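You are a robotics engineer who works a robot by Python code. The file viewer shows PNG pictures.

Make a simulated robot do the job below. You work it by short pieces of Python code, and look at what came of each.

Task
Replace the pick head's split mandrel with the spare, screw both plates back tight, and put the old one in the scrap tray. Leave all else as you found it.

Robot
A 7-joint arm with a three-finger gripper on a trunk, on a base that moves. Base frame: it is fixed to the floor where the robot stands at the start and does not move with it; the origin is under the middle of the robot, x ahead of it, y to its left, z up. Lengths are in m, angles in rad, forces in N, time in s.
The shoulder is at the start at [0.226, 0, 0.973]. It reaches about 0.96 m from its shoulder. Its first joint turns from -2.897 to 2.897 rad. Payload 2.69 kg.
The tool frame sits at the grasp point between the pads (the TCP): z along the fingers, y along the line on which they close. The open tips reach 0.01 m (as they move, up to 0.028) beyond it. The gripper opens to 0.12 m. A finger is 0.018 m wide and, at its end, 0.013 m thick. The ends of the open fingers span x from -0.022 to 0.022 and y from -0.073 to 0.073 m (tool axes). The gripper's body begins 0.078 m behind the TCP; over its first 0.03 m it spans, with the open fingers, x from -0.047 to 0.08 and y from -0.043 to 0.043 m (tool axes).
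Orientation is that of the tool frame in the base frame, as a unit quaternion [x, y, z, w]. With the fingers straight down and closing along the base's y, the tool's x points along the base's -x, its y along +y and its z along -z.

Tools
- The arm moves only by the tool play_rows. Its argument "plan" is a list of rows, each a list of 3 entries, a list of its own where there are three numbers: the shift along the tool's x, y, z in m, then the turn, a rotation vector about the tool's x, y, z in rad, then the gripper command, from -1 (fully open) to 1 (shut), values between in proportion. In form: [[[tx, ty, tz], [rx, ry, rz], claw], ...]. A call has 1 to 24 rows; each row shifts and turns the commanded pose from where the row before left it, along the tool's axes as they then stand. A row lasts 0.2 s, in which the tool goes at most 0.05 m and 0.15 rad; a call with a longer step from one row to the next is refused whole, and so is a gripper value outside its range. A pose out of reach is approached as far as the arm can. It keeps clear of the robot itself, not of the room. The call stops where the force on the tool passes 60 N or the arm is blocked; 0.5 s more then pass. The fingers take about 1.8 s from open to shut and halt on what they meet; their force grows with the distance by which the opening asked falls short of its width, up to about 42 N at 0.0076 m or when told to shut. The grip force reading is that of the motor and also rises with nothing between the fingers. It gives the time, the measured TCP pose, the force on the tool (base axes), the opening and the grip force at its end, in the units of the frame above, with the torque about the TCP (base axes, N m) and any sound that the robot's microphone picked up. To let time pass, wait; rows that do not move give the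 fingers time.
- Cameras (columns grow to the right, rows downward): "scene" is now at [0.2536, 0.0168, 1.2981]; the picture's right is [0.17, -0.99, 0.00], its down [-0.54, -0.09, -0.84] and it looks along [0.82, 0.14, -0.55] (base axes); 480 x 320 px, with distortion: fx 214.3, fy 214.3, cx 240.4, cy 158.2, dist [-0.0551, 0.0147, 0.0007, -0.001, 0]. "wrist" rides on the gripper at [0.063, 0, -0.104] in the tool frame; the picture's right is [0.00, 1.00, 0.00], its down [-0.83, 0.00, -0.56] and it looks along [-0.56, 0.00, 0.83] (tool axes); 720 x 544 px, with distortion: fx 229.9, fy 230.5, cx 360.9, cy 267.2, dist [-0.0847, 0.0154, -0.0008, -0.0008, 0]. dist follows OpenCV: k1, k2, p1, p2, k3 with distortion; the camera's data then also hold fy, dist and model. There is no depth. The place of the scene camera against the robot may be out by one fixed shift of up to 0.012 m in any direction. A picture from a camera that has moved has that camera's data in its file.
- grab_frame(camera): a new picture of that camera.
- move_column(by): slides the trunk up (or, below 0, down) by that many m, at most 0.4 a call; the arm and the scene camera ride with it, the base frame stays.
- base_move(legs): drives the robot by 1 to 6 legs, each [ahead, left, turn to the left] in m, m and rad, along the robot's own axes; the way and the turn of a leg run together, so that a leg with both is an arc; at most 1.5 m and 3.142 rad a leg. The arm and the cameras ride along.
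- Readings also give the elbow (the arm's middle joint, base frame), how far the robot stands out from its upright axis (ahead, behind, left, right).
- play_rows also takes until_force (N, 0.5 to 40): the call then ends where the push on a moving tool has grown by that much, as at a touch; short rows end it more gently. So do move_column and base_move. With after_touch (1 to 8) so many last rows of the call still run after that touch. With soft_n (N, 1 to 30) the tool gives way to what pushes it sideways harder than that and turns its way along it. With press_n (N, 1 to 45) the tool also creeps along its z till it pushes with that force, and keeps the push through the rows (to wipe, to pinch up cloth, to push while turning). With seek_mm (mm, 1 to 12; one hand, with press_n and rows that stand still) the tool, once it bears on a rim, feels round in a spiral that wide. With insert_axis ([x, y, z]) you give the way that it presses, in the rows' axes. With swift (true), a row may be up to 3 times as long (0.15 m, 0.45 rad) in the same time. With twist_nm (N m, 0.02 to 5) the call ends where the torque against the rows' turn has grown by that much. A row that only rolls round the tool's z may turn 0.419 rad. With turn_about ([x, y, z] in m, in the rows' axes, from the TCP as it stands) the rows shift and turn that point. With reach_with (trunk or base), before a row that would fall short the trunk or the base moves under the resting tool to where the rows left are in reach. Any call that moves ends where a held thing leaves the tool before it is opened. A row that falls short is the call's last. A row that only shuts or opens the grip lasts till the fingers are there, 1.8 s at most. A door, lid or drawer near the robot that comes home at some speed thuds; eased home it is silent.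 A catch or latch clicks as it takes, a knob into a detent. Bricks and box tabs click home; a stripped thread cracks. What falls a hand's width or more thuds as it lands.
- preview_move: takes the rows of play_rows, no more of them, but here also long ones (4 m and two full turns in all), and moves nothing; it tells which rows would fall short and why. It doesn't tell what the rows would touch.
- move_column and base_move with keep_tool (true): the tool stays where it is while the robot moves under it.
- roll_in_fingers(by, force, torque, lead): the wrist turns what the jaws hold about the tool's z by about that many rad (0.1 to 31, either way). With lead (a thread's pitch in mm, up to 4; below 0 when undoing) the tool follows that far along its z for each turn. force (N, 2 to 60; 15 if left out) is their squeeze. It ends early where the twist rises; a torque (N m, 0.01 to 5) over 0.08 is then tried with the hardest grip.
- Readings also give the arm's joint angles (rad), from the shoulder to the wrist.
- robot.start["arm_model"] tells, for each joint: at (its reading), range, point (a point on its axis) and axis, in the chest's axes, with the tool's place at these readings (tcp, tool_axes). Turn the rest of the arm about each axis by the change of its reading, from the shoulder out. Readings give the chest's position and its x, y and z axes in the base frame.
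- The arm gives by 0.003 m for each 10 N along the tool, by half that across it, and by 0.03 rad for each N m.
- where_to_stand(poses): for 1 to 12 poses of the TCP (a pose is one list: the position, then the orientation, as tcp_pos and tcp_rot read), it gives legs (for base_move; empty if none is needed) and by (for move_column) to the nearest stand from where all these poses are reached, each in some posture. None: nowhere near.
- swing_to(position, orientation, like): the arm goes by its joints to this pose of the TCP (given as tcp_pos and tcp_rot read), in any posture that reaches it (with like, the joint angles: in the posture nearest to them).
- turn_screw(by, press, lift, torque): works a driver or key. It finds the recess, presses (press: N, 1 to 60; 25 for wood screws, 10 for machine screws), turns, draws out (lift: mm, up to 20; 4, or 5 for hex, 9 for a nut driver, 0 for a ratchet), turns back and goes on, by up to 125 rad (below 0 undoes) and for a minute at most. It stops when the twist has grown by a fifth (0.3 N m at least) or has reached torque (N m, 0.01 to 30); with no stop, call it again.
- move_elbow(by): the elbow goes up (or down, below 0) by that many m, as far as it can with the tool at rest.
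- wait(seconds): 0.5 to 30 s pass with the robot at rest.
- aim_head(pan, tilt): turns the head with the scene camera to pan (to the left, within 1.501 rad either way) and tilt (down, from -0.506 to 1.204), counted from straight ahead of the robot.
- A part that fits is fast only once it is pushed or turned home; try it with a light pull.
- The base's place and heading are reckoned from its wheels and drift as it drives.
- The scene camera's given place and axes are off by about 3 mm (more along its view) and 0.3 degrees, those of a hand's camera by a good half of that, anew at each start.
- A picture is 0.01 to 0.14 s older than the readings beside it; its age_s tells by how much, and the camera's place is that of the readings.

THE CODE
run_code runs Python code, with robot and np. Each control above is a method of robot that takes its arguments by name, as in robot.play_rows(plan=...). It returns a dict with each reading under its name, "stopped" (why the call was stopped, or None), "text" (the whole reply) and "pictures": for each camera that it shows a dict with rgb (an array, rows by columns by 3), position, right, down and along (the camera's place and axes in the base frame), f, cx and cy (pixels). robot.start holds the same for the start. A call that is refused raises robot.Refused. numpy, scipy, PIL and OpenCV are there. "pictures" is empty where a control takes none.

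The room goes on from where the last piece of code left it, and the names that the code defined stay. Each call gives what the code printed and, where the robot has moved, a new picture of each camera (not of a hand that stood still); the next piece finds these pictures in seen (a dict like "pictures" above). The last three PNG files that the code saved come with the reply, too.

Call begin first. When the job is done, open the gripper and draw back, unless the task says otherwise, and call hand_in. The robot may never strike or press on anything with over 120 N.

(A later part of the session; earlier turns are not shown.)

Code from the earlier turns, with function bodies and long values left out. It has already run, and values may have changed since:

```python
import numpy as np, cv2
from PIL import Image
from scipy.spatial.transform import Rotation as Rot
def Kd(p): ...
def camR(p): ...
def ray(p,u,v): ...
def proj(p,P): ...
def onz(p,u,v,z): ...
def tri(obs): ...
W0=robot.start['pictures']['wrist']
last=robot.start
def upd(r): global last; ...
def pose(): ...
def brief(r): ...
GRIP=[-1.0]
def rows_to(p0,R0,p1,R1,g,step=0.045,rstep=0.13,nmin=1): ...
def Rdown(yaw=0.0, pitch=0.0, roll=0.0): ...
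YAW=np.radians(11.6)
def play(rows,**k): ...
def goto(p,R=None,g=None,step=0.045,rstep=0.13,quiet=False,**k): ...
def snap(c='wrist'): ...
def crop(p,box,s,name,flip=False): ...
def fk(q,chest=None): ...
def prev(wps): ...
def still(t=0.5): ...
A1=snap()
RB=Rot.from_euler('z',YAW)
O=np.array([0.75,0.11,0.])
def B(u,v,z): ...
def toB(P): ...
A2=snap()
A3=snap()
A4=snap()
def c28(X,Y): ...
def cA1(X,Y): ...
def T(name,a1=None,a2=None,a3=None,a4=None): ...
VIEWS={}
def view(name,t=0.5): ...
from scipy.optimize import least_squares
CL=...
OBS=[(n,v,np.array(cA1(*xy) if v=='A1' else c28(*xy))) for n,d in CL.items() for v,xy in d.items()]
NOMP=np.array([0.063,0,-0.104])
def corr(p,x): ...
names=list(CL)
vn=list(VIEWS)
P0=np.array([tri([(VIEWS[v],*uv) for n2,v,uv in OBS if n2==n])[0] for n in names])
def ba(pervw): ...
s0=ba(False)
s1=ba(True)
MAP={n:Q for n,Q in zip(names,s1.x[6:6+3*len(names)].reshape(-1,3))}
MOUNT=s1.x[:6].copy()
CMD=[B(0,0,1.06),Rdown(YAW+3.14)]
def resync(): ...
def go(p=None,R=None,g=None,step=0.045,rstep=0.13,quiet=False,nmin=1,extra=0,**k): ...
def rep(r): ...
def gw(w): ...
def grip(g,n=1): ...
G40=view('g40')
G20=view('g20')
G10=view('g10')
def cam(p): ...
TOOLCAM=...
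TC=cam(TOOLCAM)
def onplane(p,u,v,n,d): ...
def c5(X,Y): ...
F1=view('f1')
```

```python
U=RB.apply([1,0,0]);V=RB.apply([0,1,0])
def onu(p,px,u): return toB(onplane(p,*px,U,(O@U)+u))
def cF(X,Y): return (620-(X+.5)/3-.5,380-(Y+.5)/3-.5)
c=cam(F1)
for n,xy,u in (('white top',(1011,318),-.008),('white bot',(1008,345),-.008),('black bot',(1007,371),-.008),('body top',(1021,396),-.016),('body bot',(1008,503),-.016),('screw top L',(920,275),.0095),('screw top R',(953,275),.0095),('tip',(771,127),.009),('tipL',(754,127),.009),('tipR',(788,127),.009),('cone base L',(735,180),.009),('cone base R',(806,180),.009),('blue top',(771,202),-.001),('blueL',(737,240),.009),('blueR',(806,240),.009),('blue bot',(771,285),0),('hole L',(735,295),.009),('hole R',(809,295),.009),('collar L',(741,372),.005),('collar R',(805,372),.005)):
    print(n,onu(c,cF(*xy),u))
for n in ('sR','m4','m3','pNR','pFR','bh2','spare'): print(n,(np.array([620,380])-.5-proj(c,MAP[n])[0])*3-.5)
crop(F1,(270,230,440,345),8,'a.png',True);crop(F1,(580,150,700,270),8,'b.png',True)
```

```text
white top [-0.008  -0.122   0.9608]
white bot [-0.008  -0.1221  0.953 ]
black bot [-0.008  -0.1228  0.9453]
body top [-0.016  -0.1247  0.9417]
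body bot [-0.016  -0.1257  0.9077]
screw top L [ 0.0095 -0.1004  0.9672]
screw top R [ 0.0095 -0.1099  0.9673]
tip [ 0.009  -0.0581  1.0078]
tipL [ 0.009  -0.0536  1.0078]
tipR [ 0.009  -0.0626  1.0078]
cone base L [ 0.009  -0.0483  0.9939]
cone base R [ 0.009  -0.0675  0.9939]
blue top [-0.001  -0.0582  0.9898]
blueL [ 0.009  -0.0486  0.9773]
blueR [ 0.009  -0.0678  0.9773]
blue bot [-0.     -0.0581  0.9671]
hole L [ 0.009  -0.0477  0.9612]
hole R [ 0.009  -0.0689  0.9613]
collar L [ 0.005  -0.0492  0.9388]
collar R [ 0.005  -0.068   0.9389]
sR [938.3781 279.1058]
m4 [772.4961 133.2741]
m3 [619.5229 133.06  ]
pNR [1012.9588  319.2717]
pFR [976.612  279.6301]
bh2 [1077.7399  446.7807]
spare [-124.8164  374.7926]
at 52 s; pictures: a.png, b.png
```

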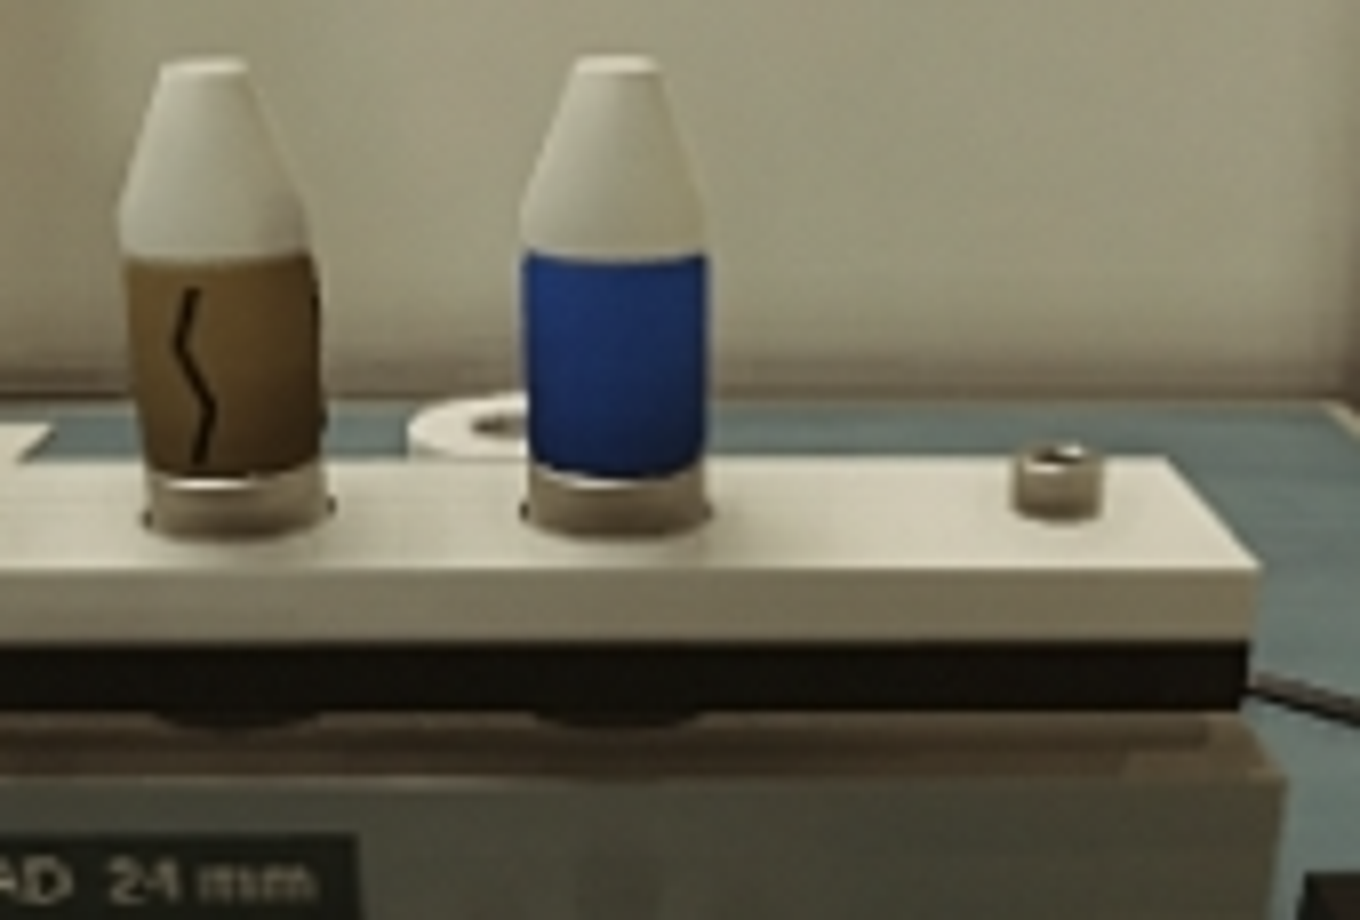

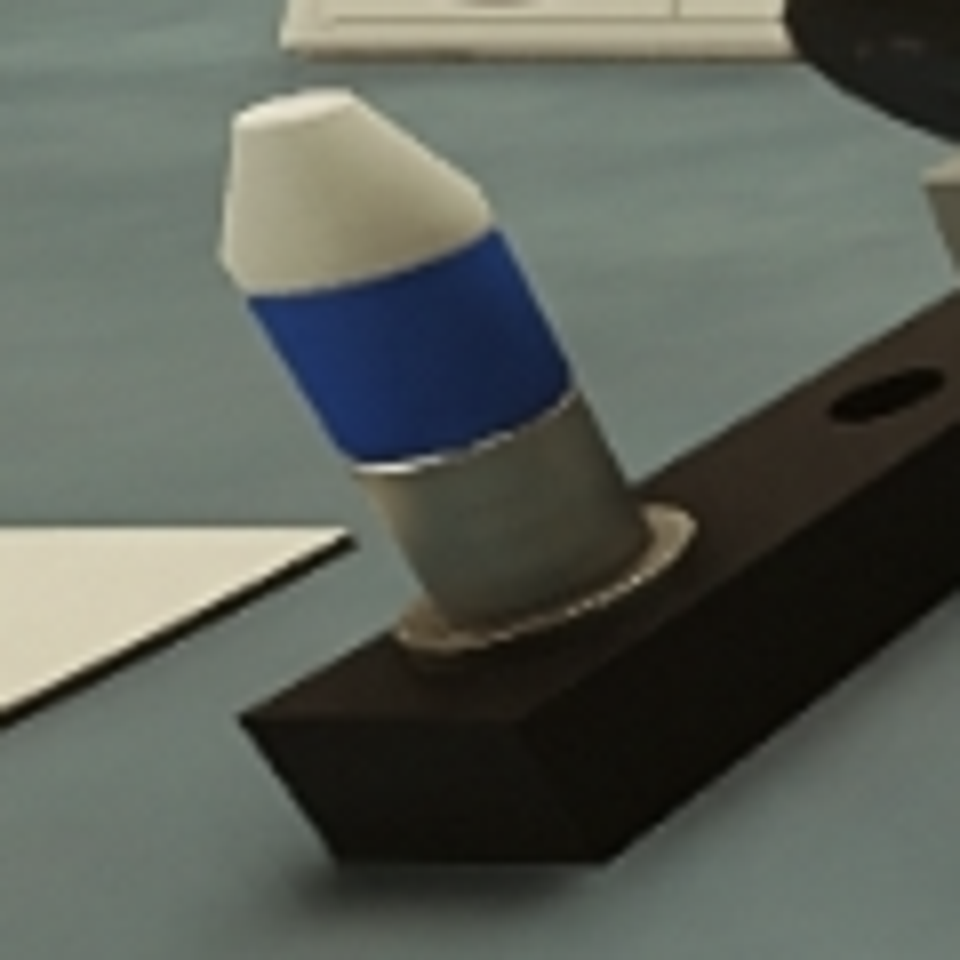

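```python
from PIL import ImageDraw
def rect(c,cen,z,half=0.02,N=800,marks=(),name=None,halfv=None):
    # top view in bench axes: up=+u, left=+v ; cen=(u,v)
    hv=halfv or half;M=int(N*hv/half)
    a=(np.arange(N)+.5)/N*2*half-half;b=(np.arange(M)+.5)/M*2*hv-hv
    uu,vv=np.meshgrid(cen[0]-a,cen[1]-b,indexing='ij')
    P=O+RB.apply(np.c_[uu.ravel(),vv.ravel(),np.full(uu.size,z)])
    K,d=Kd(c);Q=(P-c['position'])@camR(c);x=Q[:,0]/Q[:,2];y=Q[:,1]/Q[:,2];r2=x*x+y*y;k=1+d[0]*r2+d[1]*r2*r2
    xd=x*k+2*d[2]*x*y+d[3]*(r2+2*x*x);yd=y*k+d[2]*(r2+2*y*y)+2*d[3]*x*y
    im=cv2.remap(c['rgb'],(K[0,0]*xd+K[0,2]).reshape(N,M).astype('f4'),(K[1,1]*yd+K[1,2]).reshape(N,M).astype('f4'),cv2.INTER_CUBIC)
    if name:
        I=Image.fromarray(im);D=ImageDraw.Draw(I);s=N/2/half
        for (u,v,r,col) in marks:
            X=M/2-(v-cen[1])*s;Y=N/2-(u-cen[0])*s
            if r: D.ellipse([X-r*s,Y-r*s,X+r*s,Y+r*s],outline=col)
            D.line([X-8,Y,X+8,Y],fill=col);D.line([X,Y-8,X,Y+8],fill=col)
        I.save(name)
    return im
def camAt(p,pos,R):
    q=dict(p);q['position']=pos+R.apply(TC['position'])
    for k in ('right','down','along'): q[k]=R.apply(TC[k])
    return q
def camcmd(p): return camAt(p,CMD[0],CMD[1])
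TIP=0.0278
R90=Rdown(YAW+np.pi/2)
go(B(-0.08,-0.08,1.03),Rdown(YAW+0.3,0.0))
go(B(0.0095,-0.1058,1.05),R90)
grip(gw(0.022))
go(B(0.0095,-0.1058,1.005),R90,step=0.02)
p=view('sR1');rep(last)
rect(cam(p),(0.0095,-0.1058),0.9663,marks=[(0.0095,-0.1058,0.005,'red')],name='a.png')
rect(camcmd(p),(0.0095,-0.1058),0.9663,marks=[(0.0095,-0.1058,0.005,'red')],name='b.png')
```

```text
B [-0.0789 -0.0805  1.0312] err mm [ 1.1 -0.5  1.2] mrad [2. 0. 3.] F [-0.6 -0.3  0. ] T [-0.04 -0.02  0.01] w 0.1197 ff 0.1 el [0.44 0.26 1.16]  
B [ 0.0112 -0.1066  1.0495] err mm [ 1.7 -0.8 -0.5] mrad [3. 3. 4.] F [ 0.   0.1 -0.5] T [0.01 0.01 0.  ] w 0.1197 ff 0.1 el [0.49 0.19 1.2 ]  
B [ 0.0112 -0.1063  1.0497] err mm [ 1.7 -0.5 -0.3] mrad [4. 1. 0.] F [0.1 0.  0. ] T [ 0.03 -0.01 -0.02] w 0.0221 ff 0.0 el [0.48 0.19 1.2 ]  
B [ 0.0108 -0.1051  1.0038] err mm [ 1.3  0.7 -1.2] mrad [4. 1. 0.] F [-0.2  1.4 -0.2] T [-0.   -0.02 -0.01] w 0.0221 ff 0.1 el [0.48 0.21 1.18]  
B [ 0.0105 -0.1053  1.0042] err mm [ 1.   0.5 -0.8] mrad [4. 1. 0.] F [ 0.1 -0.1 -0. ] T [-0.04 -0.    0.02] w 0.0221 ff 0.2 el [0.48 0.21 1.18]
at 59 s; pictures: scene, wrist, a.png, b.png
```

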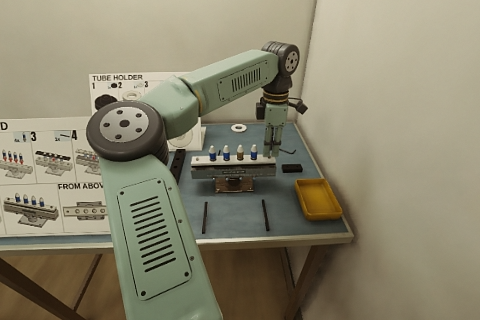

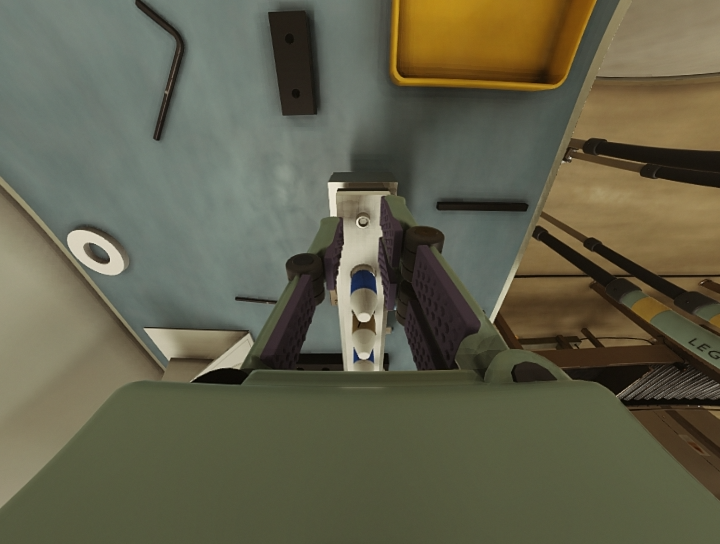

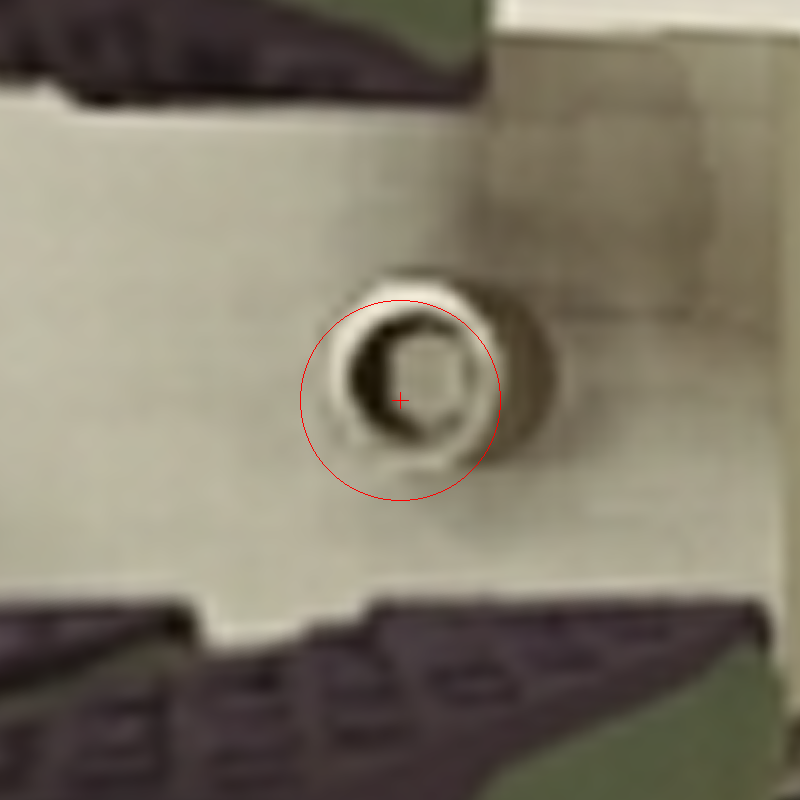

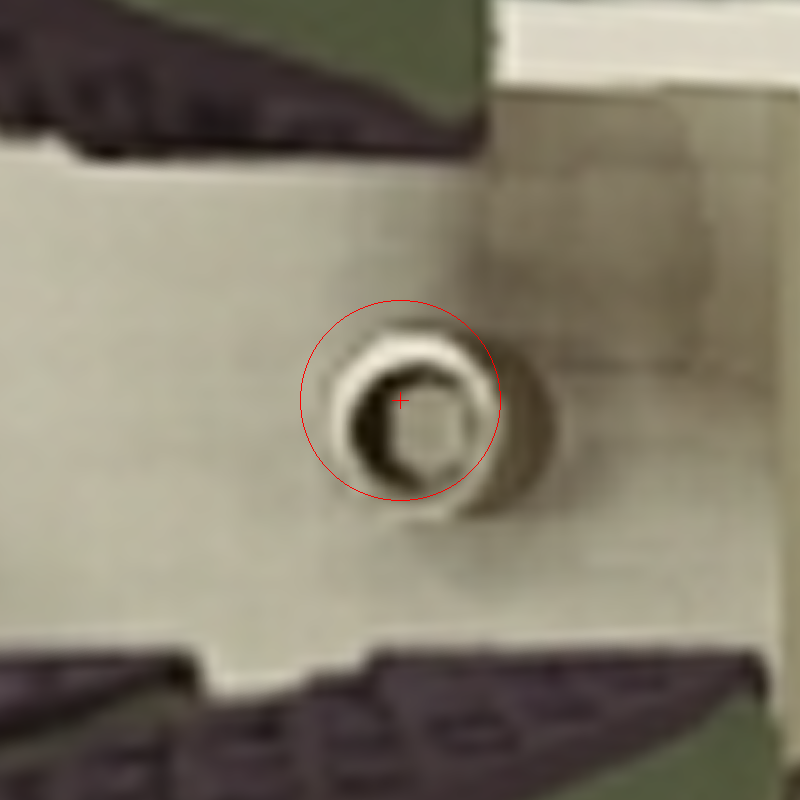

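```python
TC['position']=TC['position']+np.array([0.0004,-0.0003,0])
def camtcp(p): return camAt(p,p['tcp'],Rot.from_quat(p['rot']))
def axisview(p,z,name,r=0.005,half=0.015,N=750,extra=()):
    c=camtcp(p);R=Rot.from_quat(p['rot']);ax=R.apply([0,0,1]);P=p['tcp']+ax*(z-p['tcp'][2])/ax[2];b=toB(P)
    rect(c,b[:2],z,half=half,N=N,marks=[(b[0],b[1],r,'red')]+list(extra),name=name);print('axis at',b,'mm/px',2e3*half/N)
def nudge(du=0,dv=0,dz=0,**k): return go(CMD[0]+RB.apply([du,dv,dz]),**k)
nudge(-0.001,-0.0003,-0.011,step=0.01)
r=nudge(dz=-0.012,step=0.002,until_force=3);print(r['text'])
p=view('sR2');rep(last);axisview(p,0.9663,'a.png')
```

```text
B [ 0.0107 -0.1042  0.9947] err mm [2.2 1.9 0.7] mrad [4. 1. 0.] F [ 0.1 -0.8 -0.3] T [ 0.05 -0.02 -0.01] w 0.0221 ff 0.0 el [0.49 0.21 1.18]  
!! stopped in row 7: the force on the tool changed by as much as was asked; the commanded pose now lies on the row's line, as far along as the tool got []
B [ 0.01   -0.1058  0.9881] err mm [0. 0. 0.] mrad [0. 0. 0.] F [-0.4 -0.4  0.5] T [ 0.01 -0.03  0.02] w 0.0221 ff 0.0 el [0.49 0.2  1.17] stopped in row 7: the force on the tool changed by as much as was asked; the commanded pose now lies on the row's line, as far along as the tool got 
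time_s: 61.4
tcp_pos: [0.7811, 0.0084, 0.9881]
tcp_rot: [0.775, -0.632, -0.002, -0.001]
contact_force: [-0.3, -0.5, 0.5]
wrist_torque: [0.02, -0.03, 0.02]
width: 0.0221
finger_force: 0.0
joint angles: [-0.787, 1.965, 1.517, 1.447, 1.185, 1.674, 0.677]
elbow: [0.488, 0.2044, 1.1731]
joints allow a turn about the tool's z of: [2.269, -3.665]
trunk travel left (down, up): [-0.612, 0.001]
robot x, y, heading: [-0.0012, 0.0009, -0.002]
stands out: [0.832, 0.306, 0.306, 0.306]
chest position: [0.1263, 0.0001, 1.035]
chest axes: [[1.0, 0.0, 0.0001], [0.0, 1.0, 0.0], [-0.0001, 0.0, 1.0]]
head pan, tilt: [0.171, 0.649]
stopped in row 7: the force on the tool changed by as much as was asked; the commanded pose now lies on the row's line, as far along as the tool got
B [ 0.011  -0.1064  0.9873] err mm [ 1.  -0.6 -0.8] mrad [0. 0. 0.] F [-0.3  0.1  0.6] T [0.02 0.03 0.01] w 0.0221 ff 0.1 el [0.48 0.21 1.17]  
axis at [ 0.011  -0.1063  0.9663] mm/px 0.04
at 62 s; pictures: scene, wrist, a.png
```

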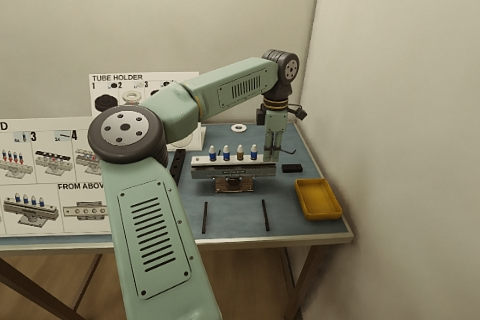

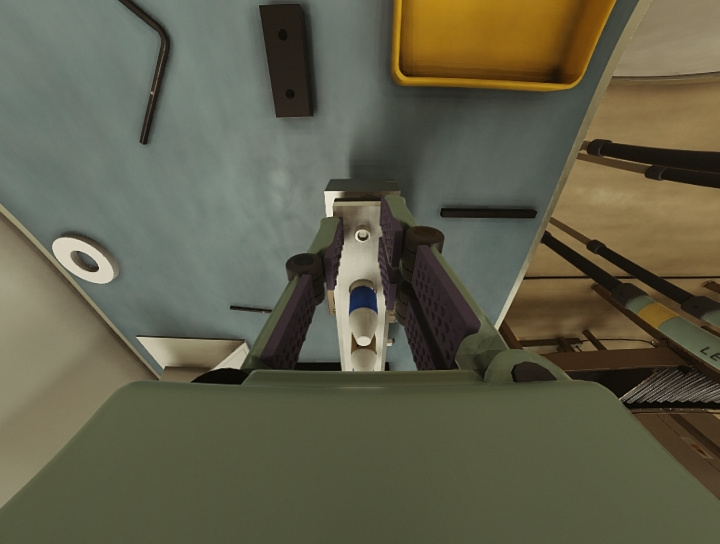

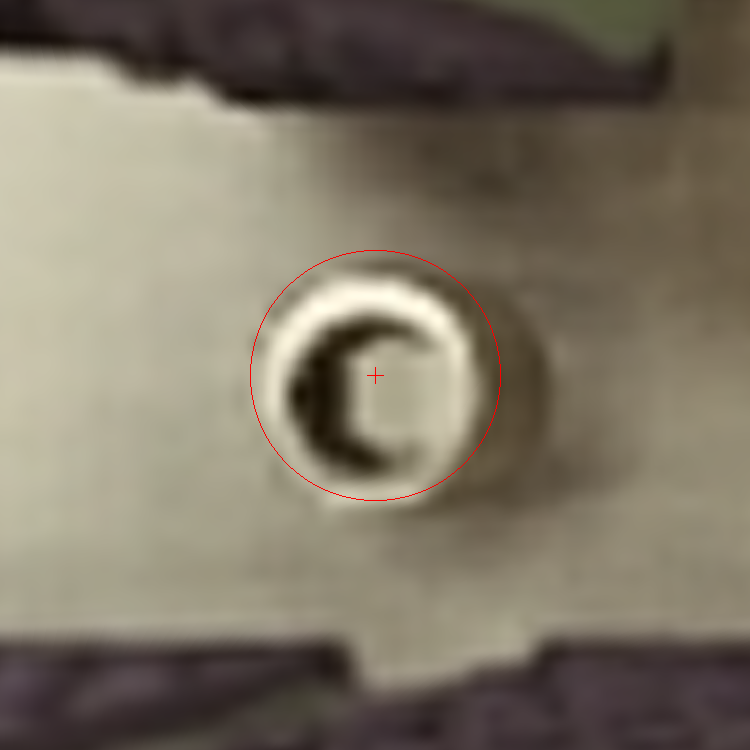

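```python
def go(p=None,R=None,g=None,step=0.045,rstep=0.13,quiet=False,nmin=1,extra=0,**k):
    p0,R0=CMD
    p=p0 if p is None else np.array(p,float)
    if R is None: R=R0
    if g is not None: GRIP[0]=g
    rows=rows_to(p0,R0,p,R,GRIP[0],step,rstep,nmin)+[[[0,0,0],[0,0,0],GRIP[0]]]*extra
    r=play(rows,**k)
    if r['stopped'] and "on the row's line" in r['stopped'] and np.linalg.norm(p-p0)>1e-4 and (R*R0.inv()).magnitude()<1e-3:
        d=(p-p0)/np.linalg.norm(p-p0);CMD[0]=p0+d*((np.array(r['tcp_pos'])-p0)@d)
    elif r['stopped'] or 'out of reach' in r['text']:
        resync();print('!!',[l for l in r['text'].split('\n') if 'reach' in l])
    else: CMD[0],CMD[1]=p,R
    if not quiet: rep(r)
    return r
TIP=0.0272
CMD[0]=B(0.0085,-0.1061,0.9877);CMD[1]=R90
nudge(-0.0008,0.0003,0.0009)
p=view('sR3');rep(last);axisview(p,0.9663,'a.png')
grip(gw(0.004),2);rep(still(1.0))
p=view('sR4');axisview(p,0.9663,'b.png')
```

```text
B [ 0.0093 -0.1051  0.9881] err mm [ 1.6  0.7 -0.5] mrad [4. 1. 0.] F [-0.8  0.2  0. ] T [-0.03 -0.01  0.01] w 0.0221 ff 0.1 el [0.48 0.21 1.17]  
B [ 0.0092 -0.1053  0.988 ] err mm [ 1.5  0.5 -0.6] mrad [4. 1. 0.] F [0.2 0.2 0.2] T [-0.02 -0.02 -0.01] w 0.0221 ff 0.1 el [0.48 0.21 1.17]  
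axis at [ 0.0092 -0.1052  0.9663] mm/px 0.04
B [ 0.0103 -0.1042  0.9875] err mm [ 2.6  1.6 -1.1] mrad [ 5. -9.  3.] F [ 3.  -0.2 -0.1] T [ 0.02 -0.12  0.01] w 0.0077 ff 23.4 el [0.48 0.21 1.18]  
B [ 0.0112 -0.1049  0.987 ] err mm [ 3.5  0.9 -1.6] mrad [  0. -10.   3.] F [ 6.9 -0.5  0.2] T [-0.07 -0.22 -0.02] w 0.0046 ff 30.1 el [0.48 0.21 1.18]  
axis at [ 0.0116 -0.1049  0.9663] mm/px 0.04
at 65 s; pictures: scene, wrist, a.png, b.png
```

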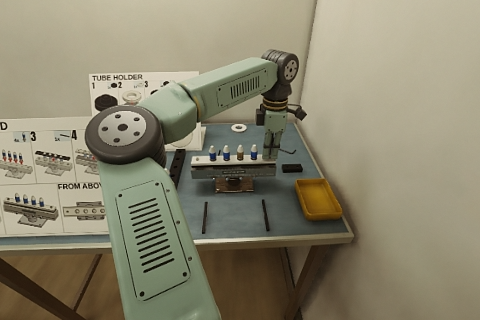

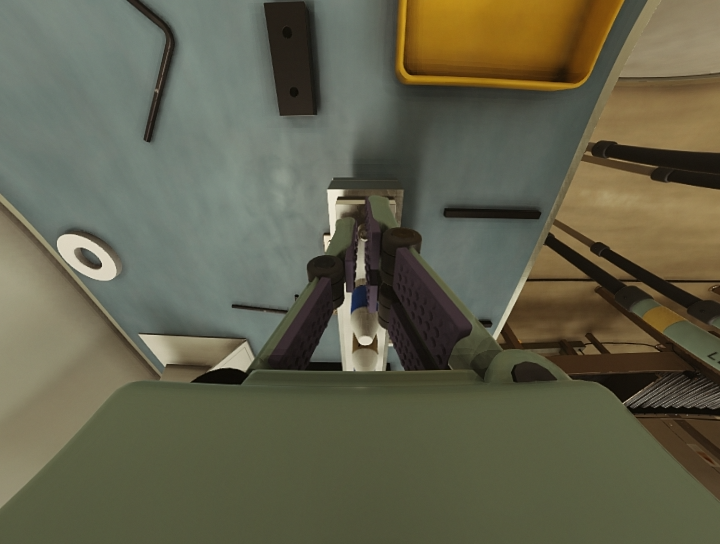

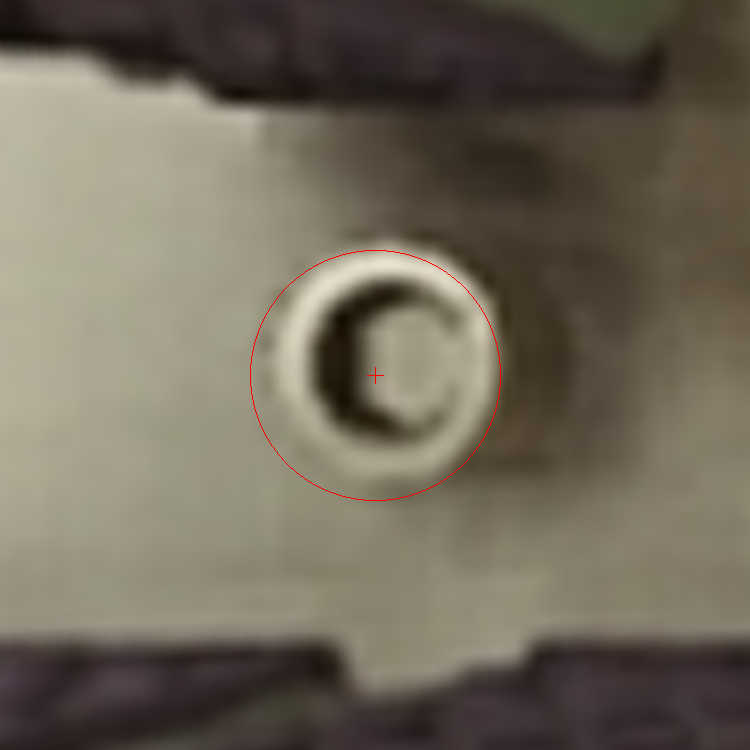

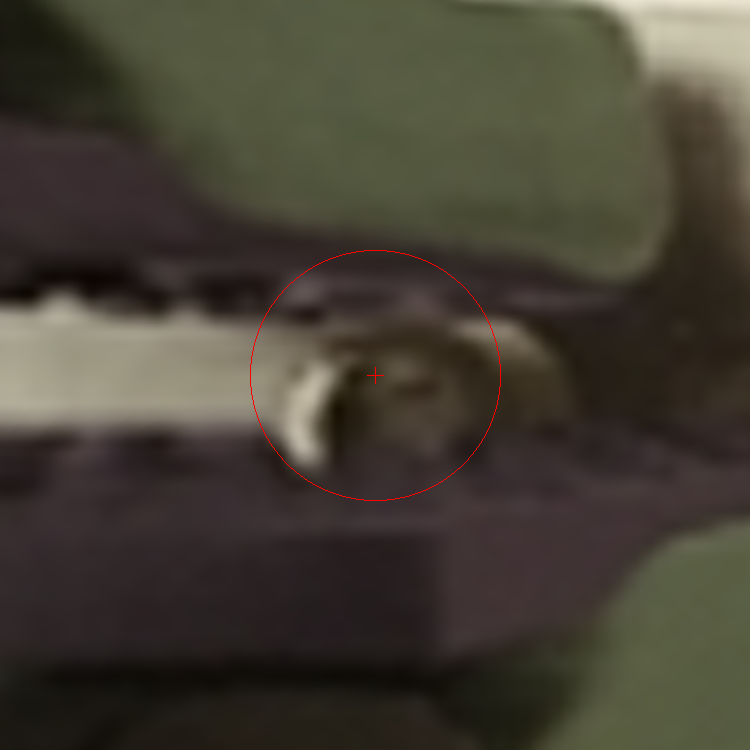

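```python
nudge(0.0012,0,0.0003)
grip(1,2);rep(still(0.5))
def roll(a,about=(0,0.0014,0),n=1,extra=0,dz=0,**k):
    rows=[[[0,0,dz/n],[0,0,a/n],GRIP[0]]]*n+[[[0,0,0],[0,0,0],GRIP[0]]]*extra
    r=upd(robot.play_rows(plan=rows,turn_about=list(about),**k))
    if r['stopped']: resync()
    else:
        c=CMD[0]+CMD[1].apply(about)+CMD[1].apply([0,0,dz]);CMD[1]=CMD[1]*Rot.from_rotvec([0,0,a]);CMD[0]=c-CMD[1].apply(about)
    rep(r);return r
for i in range(6): roll(-0.04)
p=view('sR5');crop(p,(310,190,410,290),8,'a.png')
```

```text
B [ 0.0114 -0.1049  0.987 ] err mm [ 2.5  0.9 -1.9] mrad [  0. -10.   3.] F [5.3 0.2 0.4] T [-0.03 -0.16  0.02] w 0.0036 ff 30.8 el [0.48 0.21 1.17]  
B [ 0.0115 -0.105   0.987 ] err mm [ 2.6  0.8 -1.9] mrad [-1. -8.  3.] F [ 5.4 -0.4  0.3] T [-0.05 -0.16  0.  ] w 0.0036 ff 30.4 el [0.48 0.21 1.17]  
B [ 0.0115 -0.105   0.987 ] err mm [ 2.6  0.8 -1.9] mrad [ 2. -6.  6.] F [ 5.9 -0.4 -0.1] T [-0.06 -0.1   0.03] w 0.0036 ff 30.4 el [0.48 0.21 1.17]  
B [ 0.0118 -0.1048  0.9873] err mm [ 2.9  0.9 -1.6] mrad [ 1. -4. -1.] F [ 5.5  1.6 -0.5] T [-0.01 -0.1  -0.02] w 0.0036 ff 30.3 el [0.48 0.21 1.17]  
B [ 0.013  -0.1039  0.9886] err mm [ 4.1  1.8 -0.3] mrad [ 2. -6. -3.] F [6.1 3.1 1.1] T [ 0.03 -0.08 -0.05] w 0.0031 ff 30.2 el [0.48 0.21 1.18]  
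B [ 0.0133 -0.1038  0.9886] err mm [ 4.4  1.8 -0.3] mrad [  7. -10.  -1.] F [6.4 1.9 0.4] T [ 0.04 -0.17 -0.06] w 0.0027 ff 29.2 el [0.49 0.21 1.18]  
B [ 0.0135 -0.1035  0.9885] err mm [ 4.6  2.1 -0.4] mrad [ -0. -11.   3.] F [ 7.6  0.4 -0.3] T [ 0.05 -0.17 -0.03] w 0.002 ff 28.3 el [0.48 0.21 1.18]  
B [ 0.0129 -0.1044  0.9887] err mm [ 4.   1.1 -0.2] mrad [-0. -8. -1.] F [8.1 0.8 0. ] T [ 0.07 -0.16 -0.08] w 0.0011 ff 27.9 el [0.48 0.21 1.18]  
B [ 0.013  -0.1042  0.9887] err mm [ 4.1  1.2 -0.2] mrad [  2. -10.  -5.] F [8.5 0.3 0.2] T [ 0.02 -0.19 -0.02] w 0.0008 ff 27.8 el [0.49 0.21 1.18]
at 70 s; pictures: scene, wrist, a.png
```

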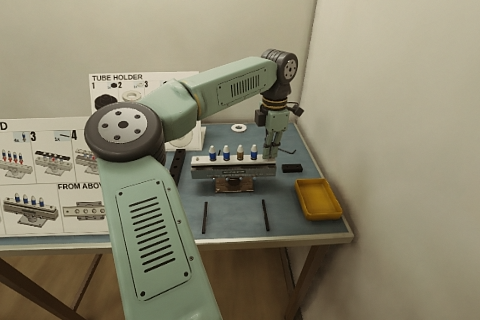

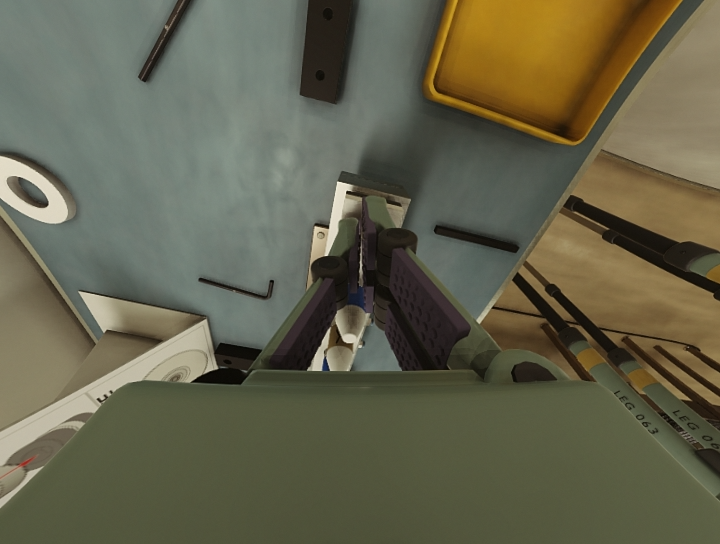

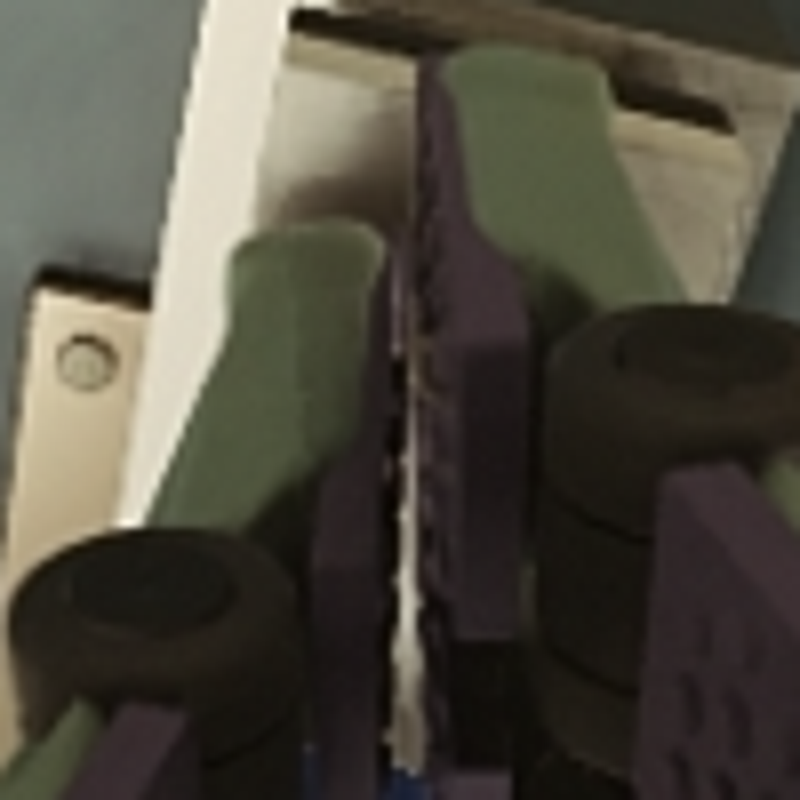

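```python
grip(gw(0.022),2);rep(still())
go(B(0.0082,-0.1061,0.9886),R90)
p=view('sR6');rep(last);axisview(p,0.9663,'a.png')
```

```text
B [ 0.0159 -0.1029  0.9877] err mm [ 7.1  2.6 -1.2] mrad [  3. -17.  -1.] F [ 8.4 -0.4  0.6] T [-0.03 -0.09  0.  ] w 0.0212 ff 0.0 el [0.49 0.21 1.18]  
B [ 0.0157 -0.1029  0.9876] err mm [ 6.9  2.6 -1.3] mrad [  3. -17.  -1.] F [ 8.6 -0.8 -0.5] T [ 0.   -0.08  0.04] w 0.0213 ff 0.0 el [0.49 0.21 1.18]  
B [ 0.0138 -0.1043  0.9873] err mm [ 5.6  1.8 -1.3] mrad [  2. -19.  10.] F [13.2  0.3 -1.8] T [ 0.01 -0.37  0.07] w 0.0216 ff 0.0 el [0.48 0.21 1.17]  
B [ 0.0138 -0.1043  0.9873] err mm [ 5.6  1.8 -1.3] mrad [ -0. -16.   9.] F [13.1  0.7 -1.5] T [ 0.02 -0.34  0.08] w 0.0216 ff 0.0 el [0.48 0.21 1.17]  
axis at [ 0.0141 -0.1043  0.9663] mm/px 0.04
at 74 s; pictures: scene, wrist, a.png
```

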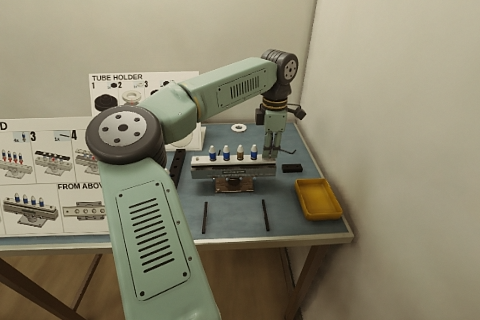

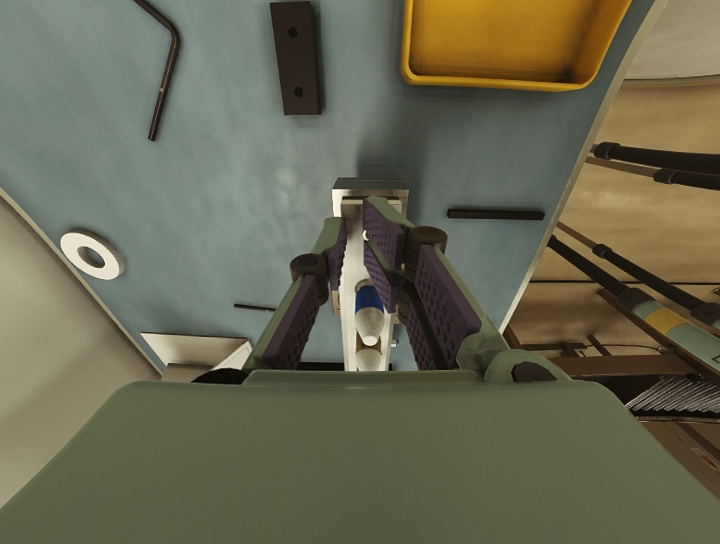

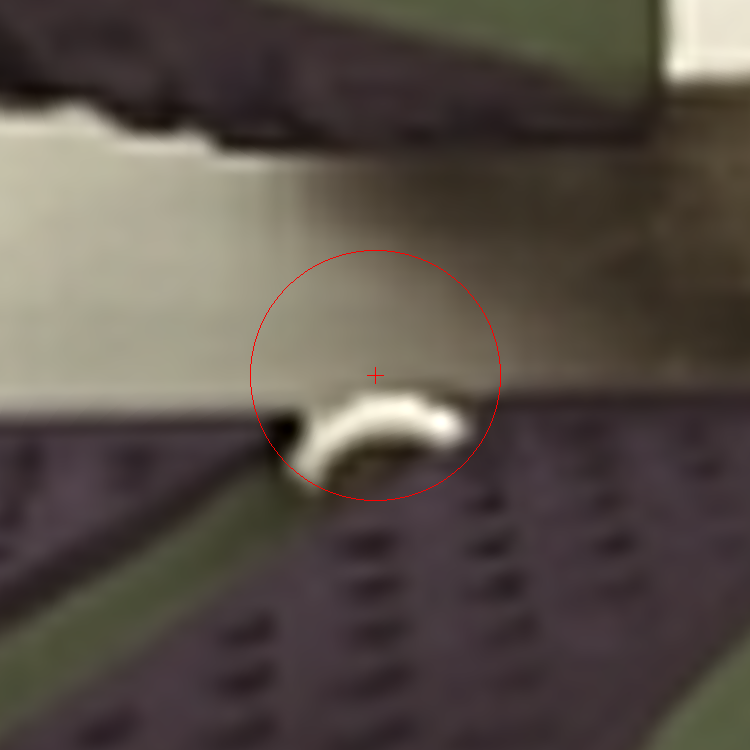

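```python
nudge(0.004,0,0,step=0.002)
nudge(0,0,0.004,step=0.002)
nudge(0,0,0.008,step=0.002)
p=view('sR7');rep(last);axisview(p,0.9663,'a.png')
```

```text
B [ 0.014  -0.1043  0.9873] err mm [ 1.8  1.8 -1.3] mrad [  1. -14.   7.] F [ 5.2  1.7 -1.7] T [ 0.03 -0.24  0.05] w 0.0216 ff 0.0 el [0.49 0.21 1.17]  
B [ 0.0152 -0.1047  0.987 ] err mm [ 3.   1.4 -5.6] mrad [ 2. -9.  3.] F [ 5.8 -0.3 -9. ] T [-0.02 -0.3   0.  ] w 0.0216 ff 0.0 el [0.49 0.21 1.18]  
B [ 0.0172 -0.1053  0.9891] err mm [  5.    0.8 -11.5] mrad [  2. -12.   4.] F [ 11.4  -3.1 -22.5] T [-0.04 -0.48  0.02] w 0.021 ff 0.1 el [0.49 0.21 1.17]  
B [ 0.0175 -0.1054  0.9894] err mm [  5.3   0.7 -11.2] mrad [ -1. -14.   4.] F [ 12.   -1.8 -21.7] T [-0.04 -0.49  0.05] w 0.021 ff 0.1 el [0.49 0.21 1.17]  
axis at [ 0.0178 -0.1054  0.9663] mm/px 0.04
at 77 s; pictures: scene, wrist, a.png
```

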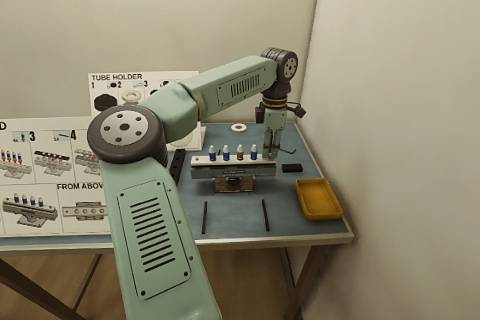

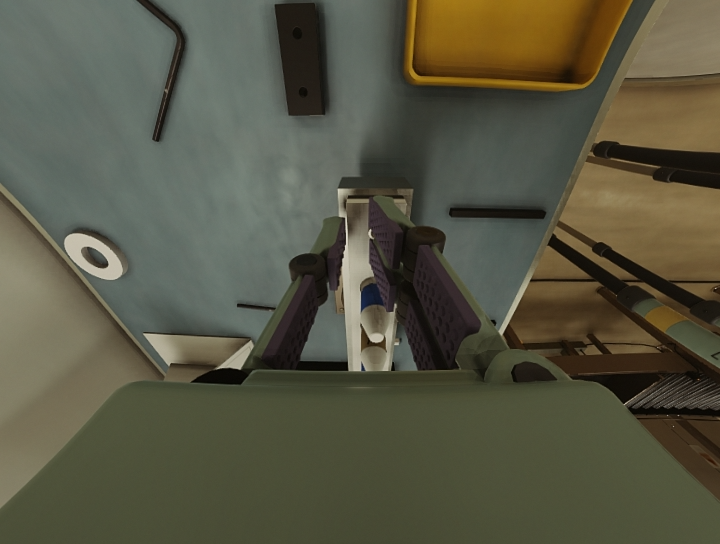

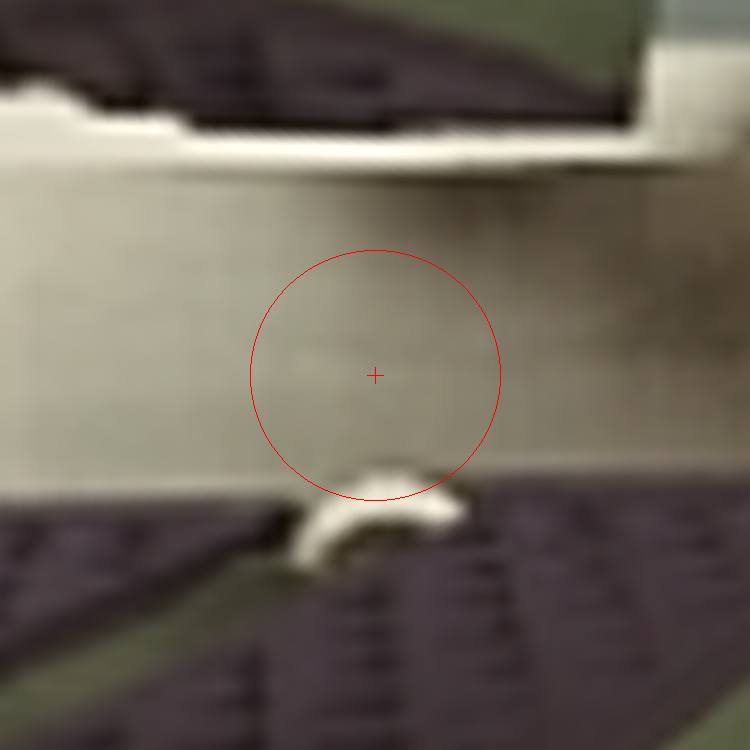

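```python
rep(still(2));rep(still(2))
ab=(0,0.005,0)
for a in (0.06,-0.12,0.06):
    r=roll(a,about=ab)
p=view('sR8');rep(last);axisview(p,0.9663,'a.png')
```

```text
B [ 0.0175 -0.1054  0.9896] err mm [  5.3   0.7 -11. ] mrad [ -1. -14.   4.] F [ 12.2  -2.2 -21. ] T [-0.02 -0.48  0.07] w 0.021 ff 0.0 el [0.49 0.21 1.18]  
B [ 0.0125 -0.1051  1.0015] err mm [0.3 1.  0.9] mrad [-1. -8.  0.] F [ 10.8  -1.9 -17.5] T [-0.   -0.05  0.  ] w 0.0219 ff 0.0 el [0.49 0.21 1.18]  
B [ 0.0136 -0.1059  1.    ] err mm [ 1.4  0.5 -0.6] mrad [ 3. -0.  0.] F [ 0.7  0.2 -0.1] T [ 0.03 -0.03 -0.01] w 0.0219 ff 0.1 el [0.49 0.2  1.18]  
B [ 0.0128 -0.1051  1.0024] err mm [0.6 0.7 1.8] mrad [ 3. -3.  1.] F [ 0.9  0.4 -0.4] T [-0.01  0.01 -0.02] w 0.0219 ff 0.1 el [0.49 0.21 1.18]  
B [ 0.0139 -0.1049  1.0003] err mm [ 1.7  1.2 -0.3] mrad [ 1. -2.  6.] F [-0.4 -0.1 -0.6] T [-0.01  0.01 -0.05] w 0.0219 ff 0.3 el [0.48 0.2  1.18]  
B [ 0.0138 -0.105   1.0004] err mm [ 1.6  1.1 -0.2] mrad [ 1. -2.  6.] F [-0.3 -0.4  0.7] T [ 0.05 -0.    0.02] w 0.0219 ff 0.1 el [0.48 0.2  1.18]  
axis at [ 0.0138 -0.105   0.9663] mm/px 0.04
at 84 s; pictures: scene, wrist, a.png
```

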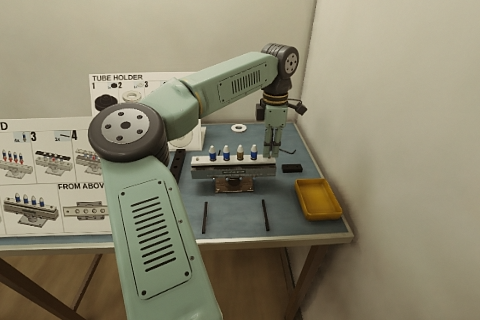

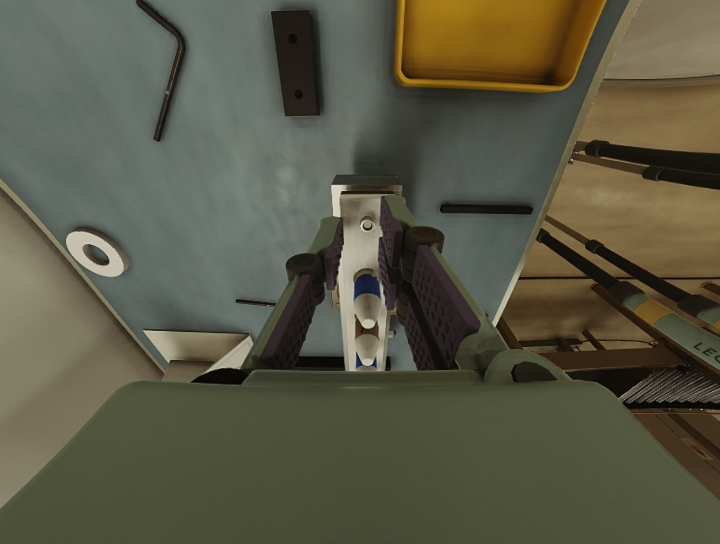

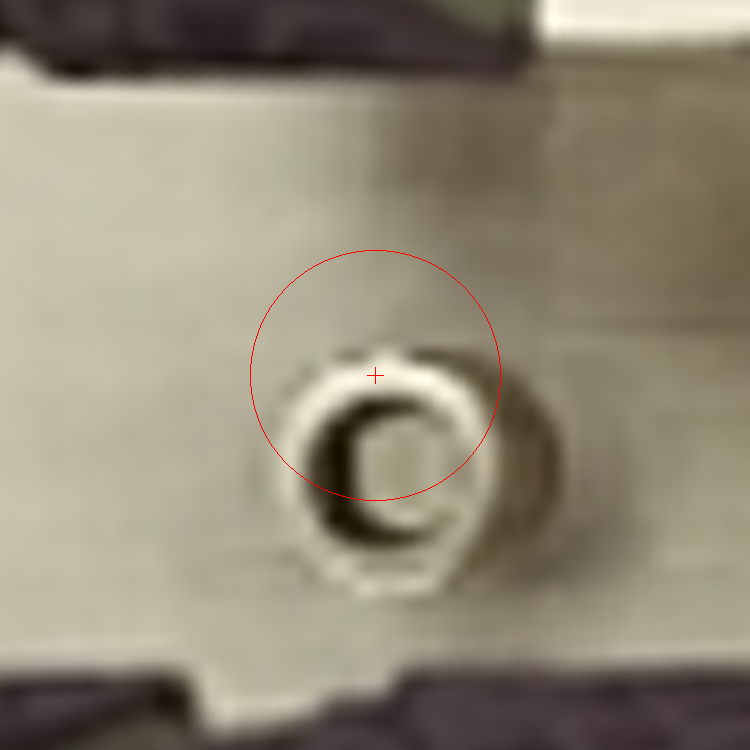

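```python
CMD[0]=CMD[0]+RB.apply([0.0014,0.0008,0])
EX=0.0065
def Rp(psi): return Rdown(YAW+np.radians(psi))
def tcpfor(uv,ztip,psi,ex=None):
    ex=EX if ex is None else ex
    return B(uv[0],uv[1],ztip+TIP)-Rp(psi).apply([ex,0,0])
def axisview(p,z,name,r=0.005,half=0.015,N=750,extra=(),ex=None):
    ex=EX if ex is None else ex
    c=camtcp(p);R=Rot.from_quat(p['rot']);ax=R.apply([0,0,1]);P=p['tcp']+R.apply([ex,0,0]);P=P+ax*(z-P[2])/ax[2];b=toB(P)
    rect(c,b[:2],z,half=half,N=N,marks=[(b[0],b[1],r,'red')]+list(extra),name=name);print('axis at',b,'mm/px',2e3*half/N)
def scr(r):
    # force and twist about the screw axis
    R=Rot.from_quat(r['tcp_rot']);F=np.array(r.get('mean force',r['contact_force']));a=R.apply([EX,0,TIP-0.003])
    Tq=np.array(r['wrist_torque'])-np.cross(a,np.array(r['contact_force']))
    P=toB(np.array(r['tcp_pos'])+R.apply([EX,0,TIP]))
    ps=np.degrees(np.arctan2(*(RB.inv().apply(R.apply([-1,0,0]))[[1,0]])))%360
    print('tip',P,'psi %.0f'%ps,'F',RB.inv().apply(F).round(1),'Tz %.3f'%Tq[2],'w',r['width'],'ff',r['finger_force'],r['stopped'] or '',[l for l in r['text'].split('\n') if 'sound' in l or 'hear' in l or 'microphone' in l or 'reach' in l] or '')
    return Tq[2]
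def roll(a,n=1,extra=0,dz=0,about=None,**k):
    about=[EX,0,0] if about is None else list(about)
    rows=[[[0,0,dz/n],[0,0,a/n],GRIP[0]]]*n+[[[0,0,0],[0,0,0],GRIP[0]]]*extra
    r=upd(robot.play_rows(plan=rows,turn_about=about,**k))
    if r['stopped'] or 'out of reach' in r['text']: resync()
    else:
        c=CMD[0]+CMD[1].apply(about)+CMD[1].apply([0,0,dz]);CMD[1]=CMD[1]*Rot.from_rotvec([0,0,a]);CMD[0]=c-CMD[1].apply(about)
    r['tz']=scr(r);return r
SR=(0.0099,-0.1057)
go(tcpfor(SR,0.972,90),Rp(90),step=0.01)
go(tcpfor(SR,0.9614,90),Rp(90),step=0.004,until_force=4)
p=view('sR9');scr(last);axisview(p,0.9663,'a.png')
```

```text
B [ 0.0092 -0.0999  1.    ] err mm [-0.7 -0.7  0.8] mrad [-2. -1.  6.] F [-0.4 -0.   0.2] T [ 0.04 -0.01  0.  ] w 0.0219 ff 0.2 el [0.48 0.21 1.18]  
B [ 0.0094 -0.099   0.9902] err mm [-0.5  0.2  1.6] mrad [ 1. -2.  6.] F [-0.1 -0.8 -0.1] T [-0.03 -0.03  0.  ] w 0.0219 ff 0.1 el [0.48 0.22 1.17]  
tip [ 0.0096 -0.1055  0.9628] psi 90 F [-0.2  0.1 -0. ] Tz -0.023 w 0.0219 ff 0.1  
axis at [ 0.0096 -0.1055  0.9663] mm/px 0.04
at 86 s; pictures: scene, wrist, a.png
```

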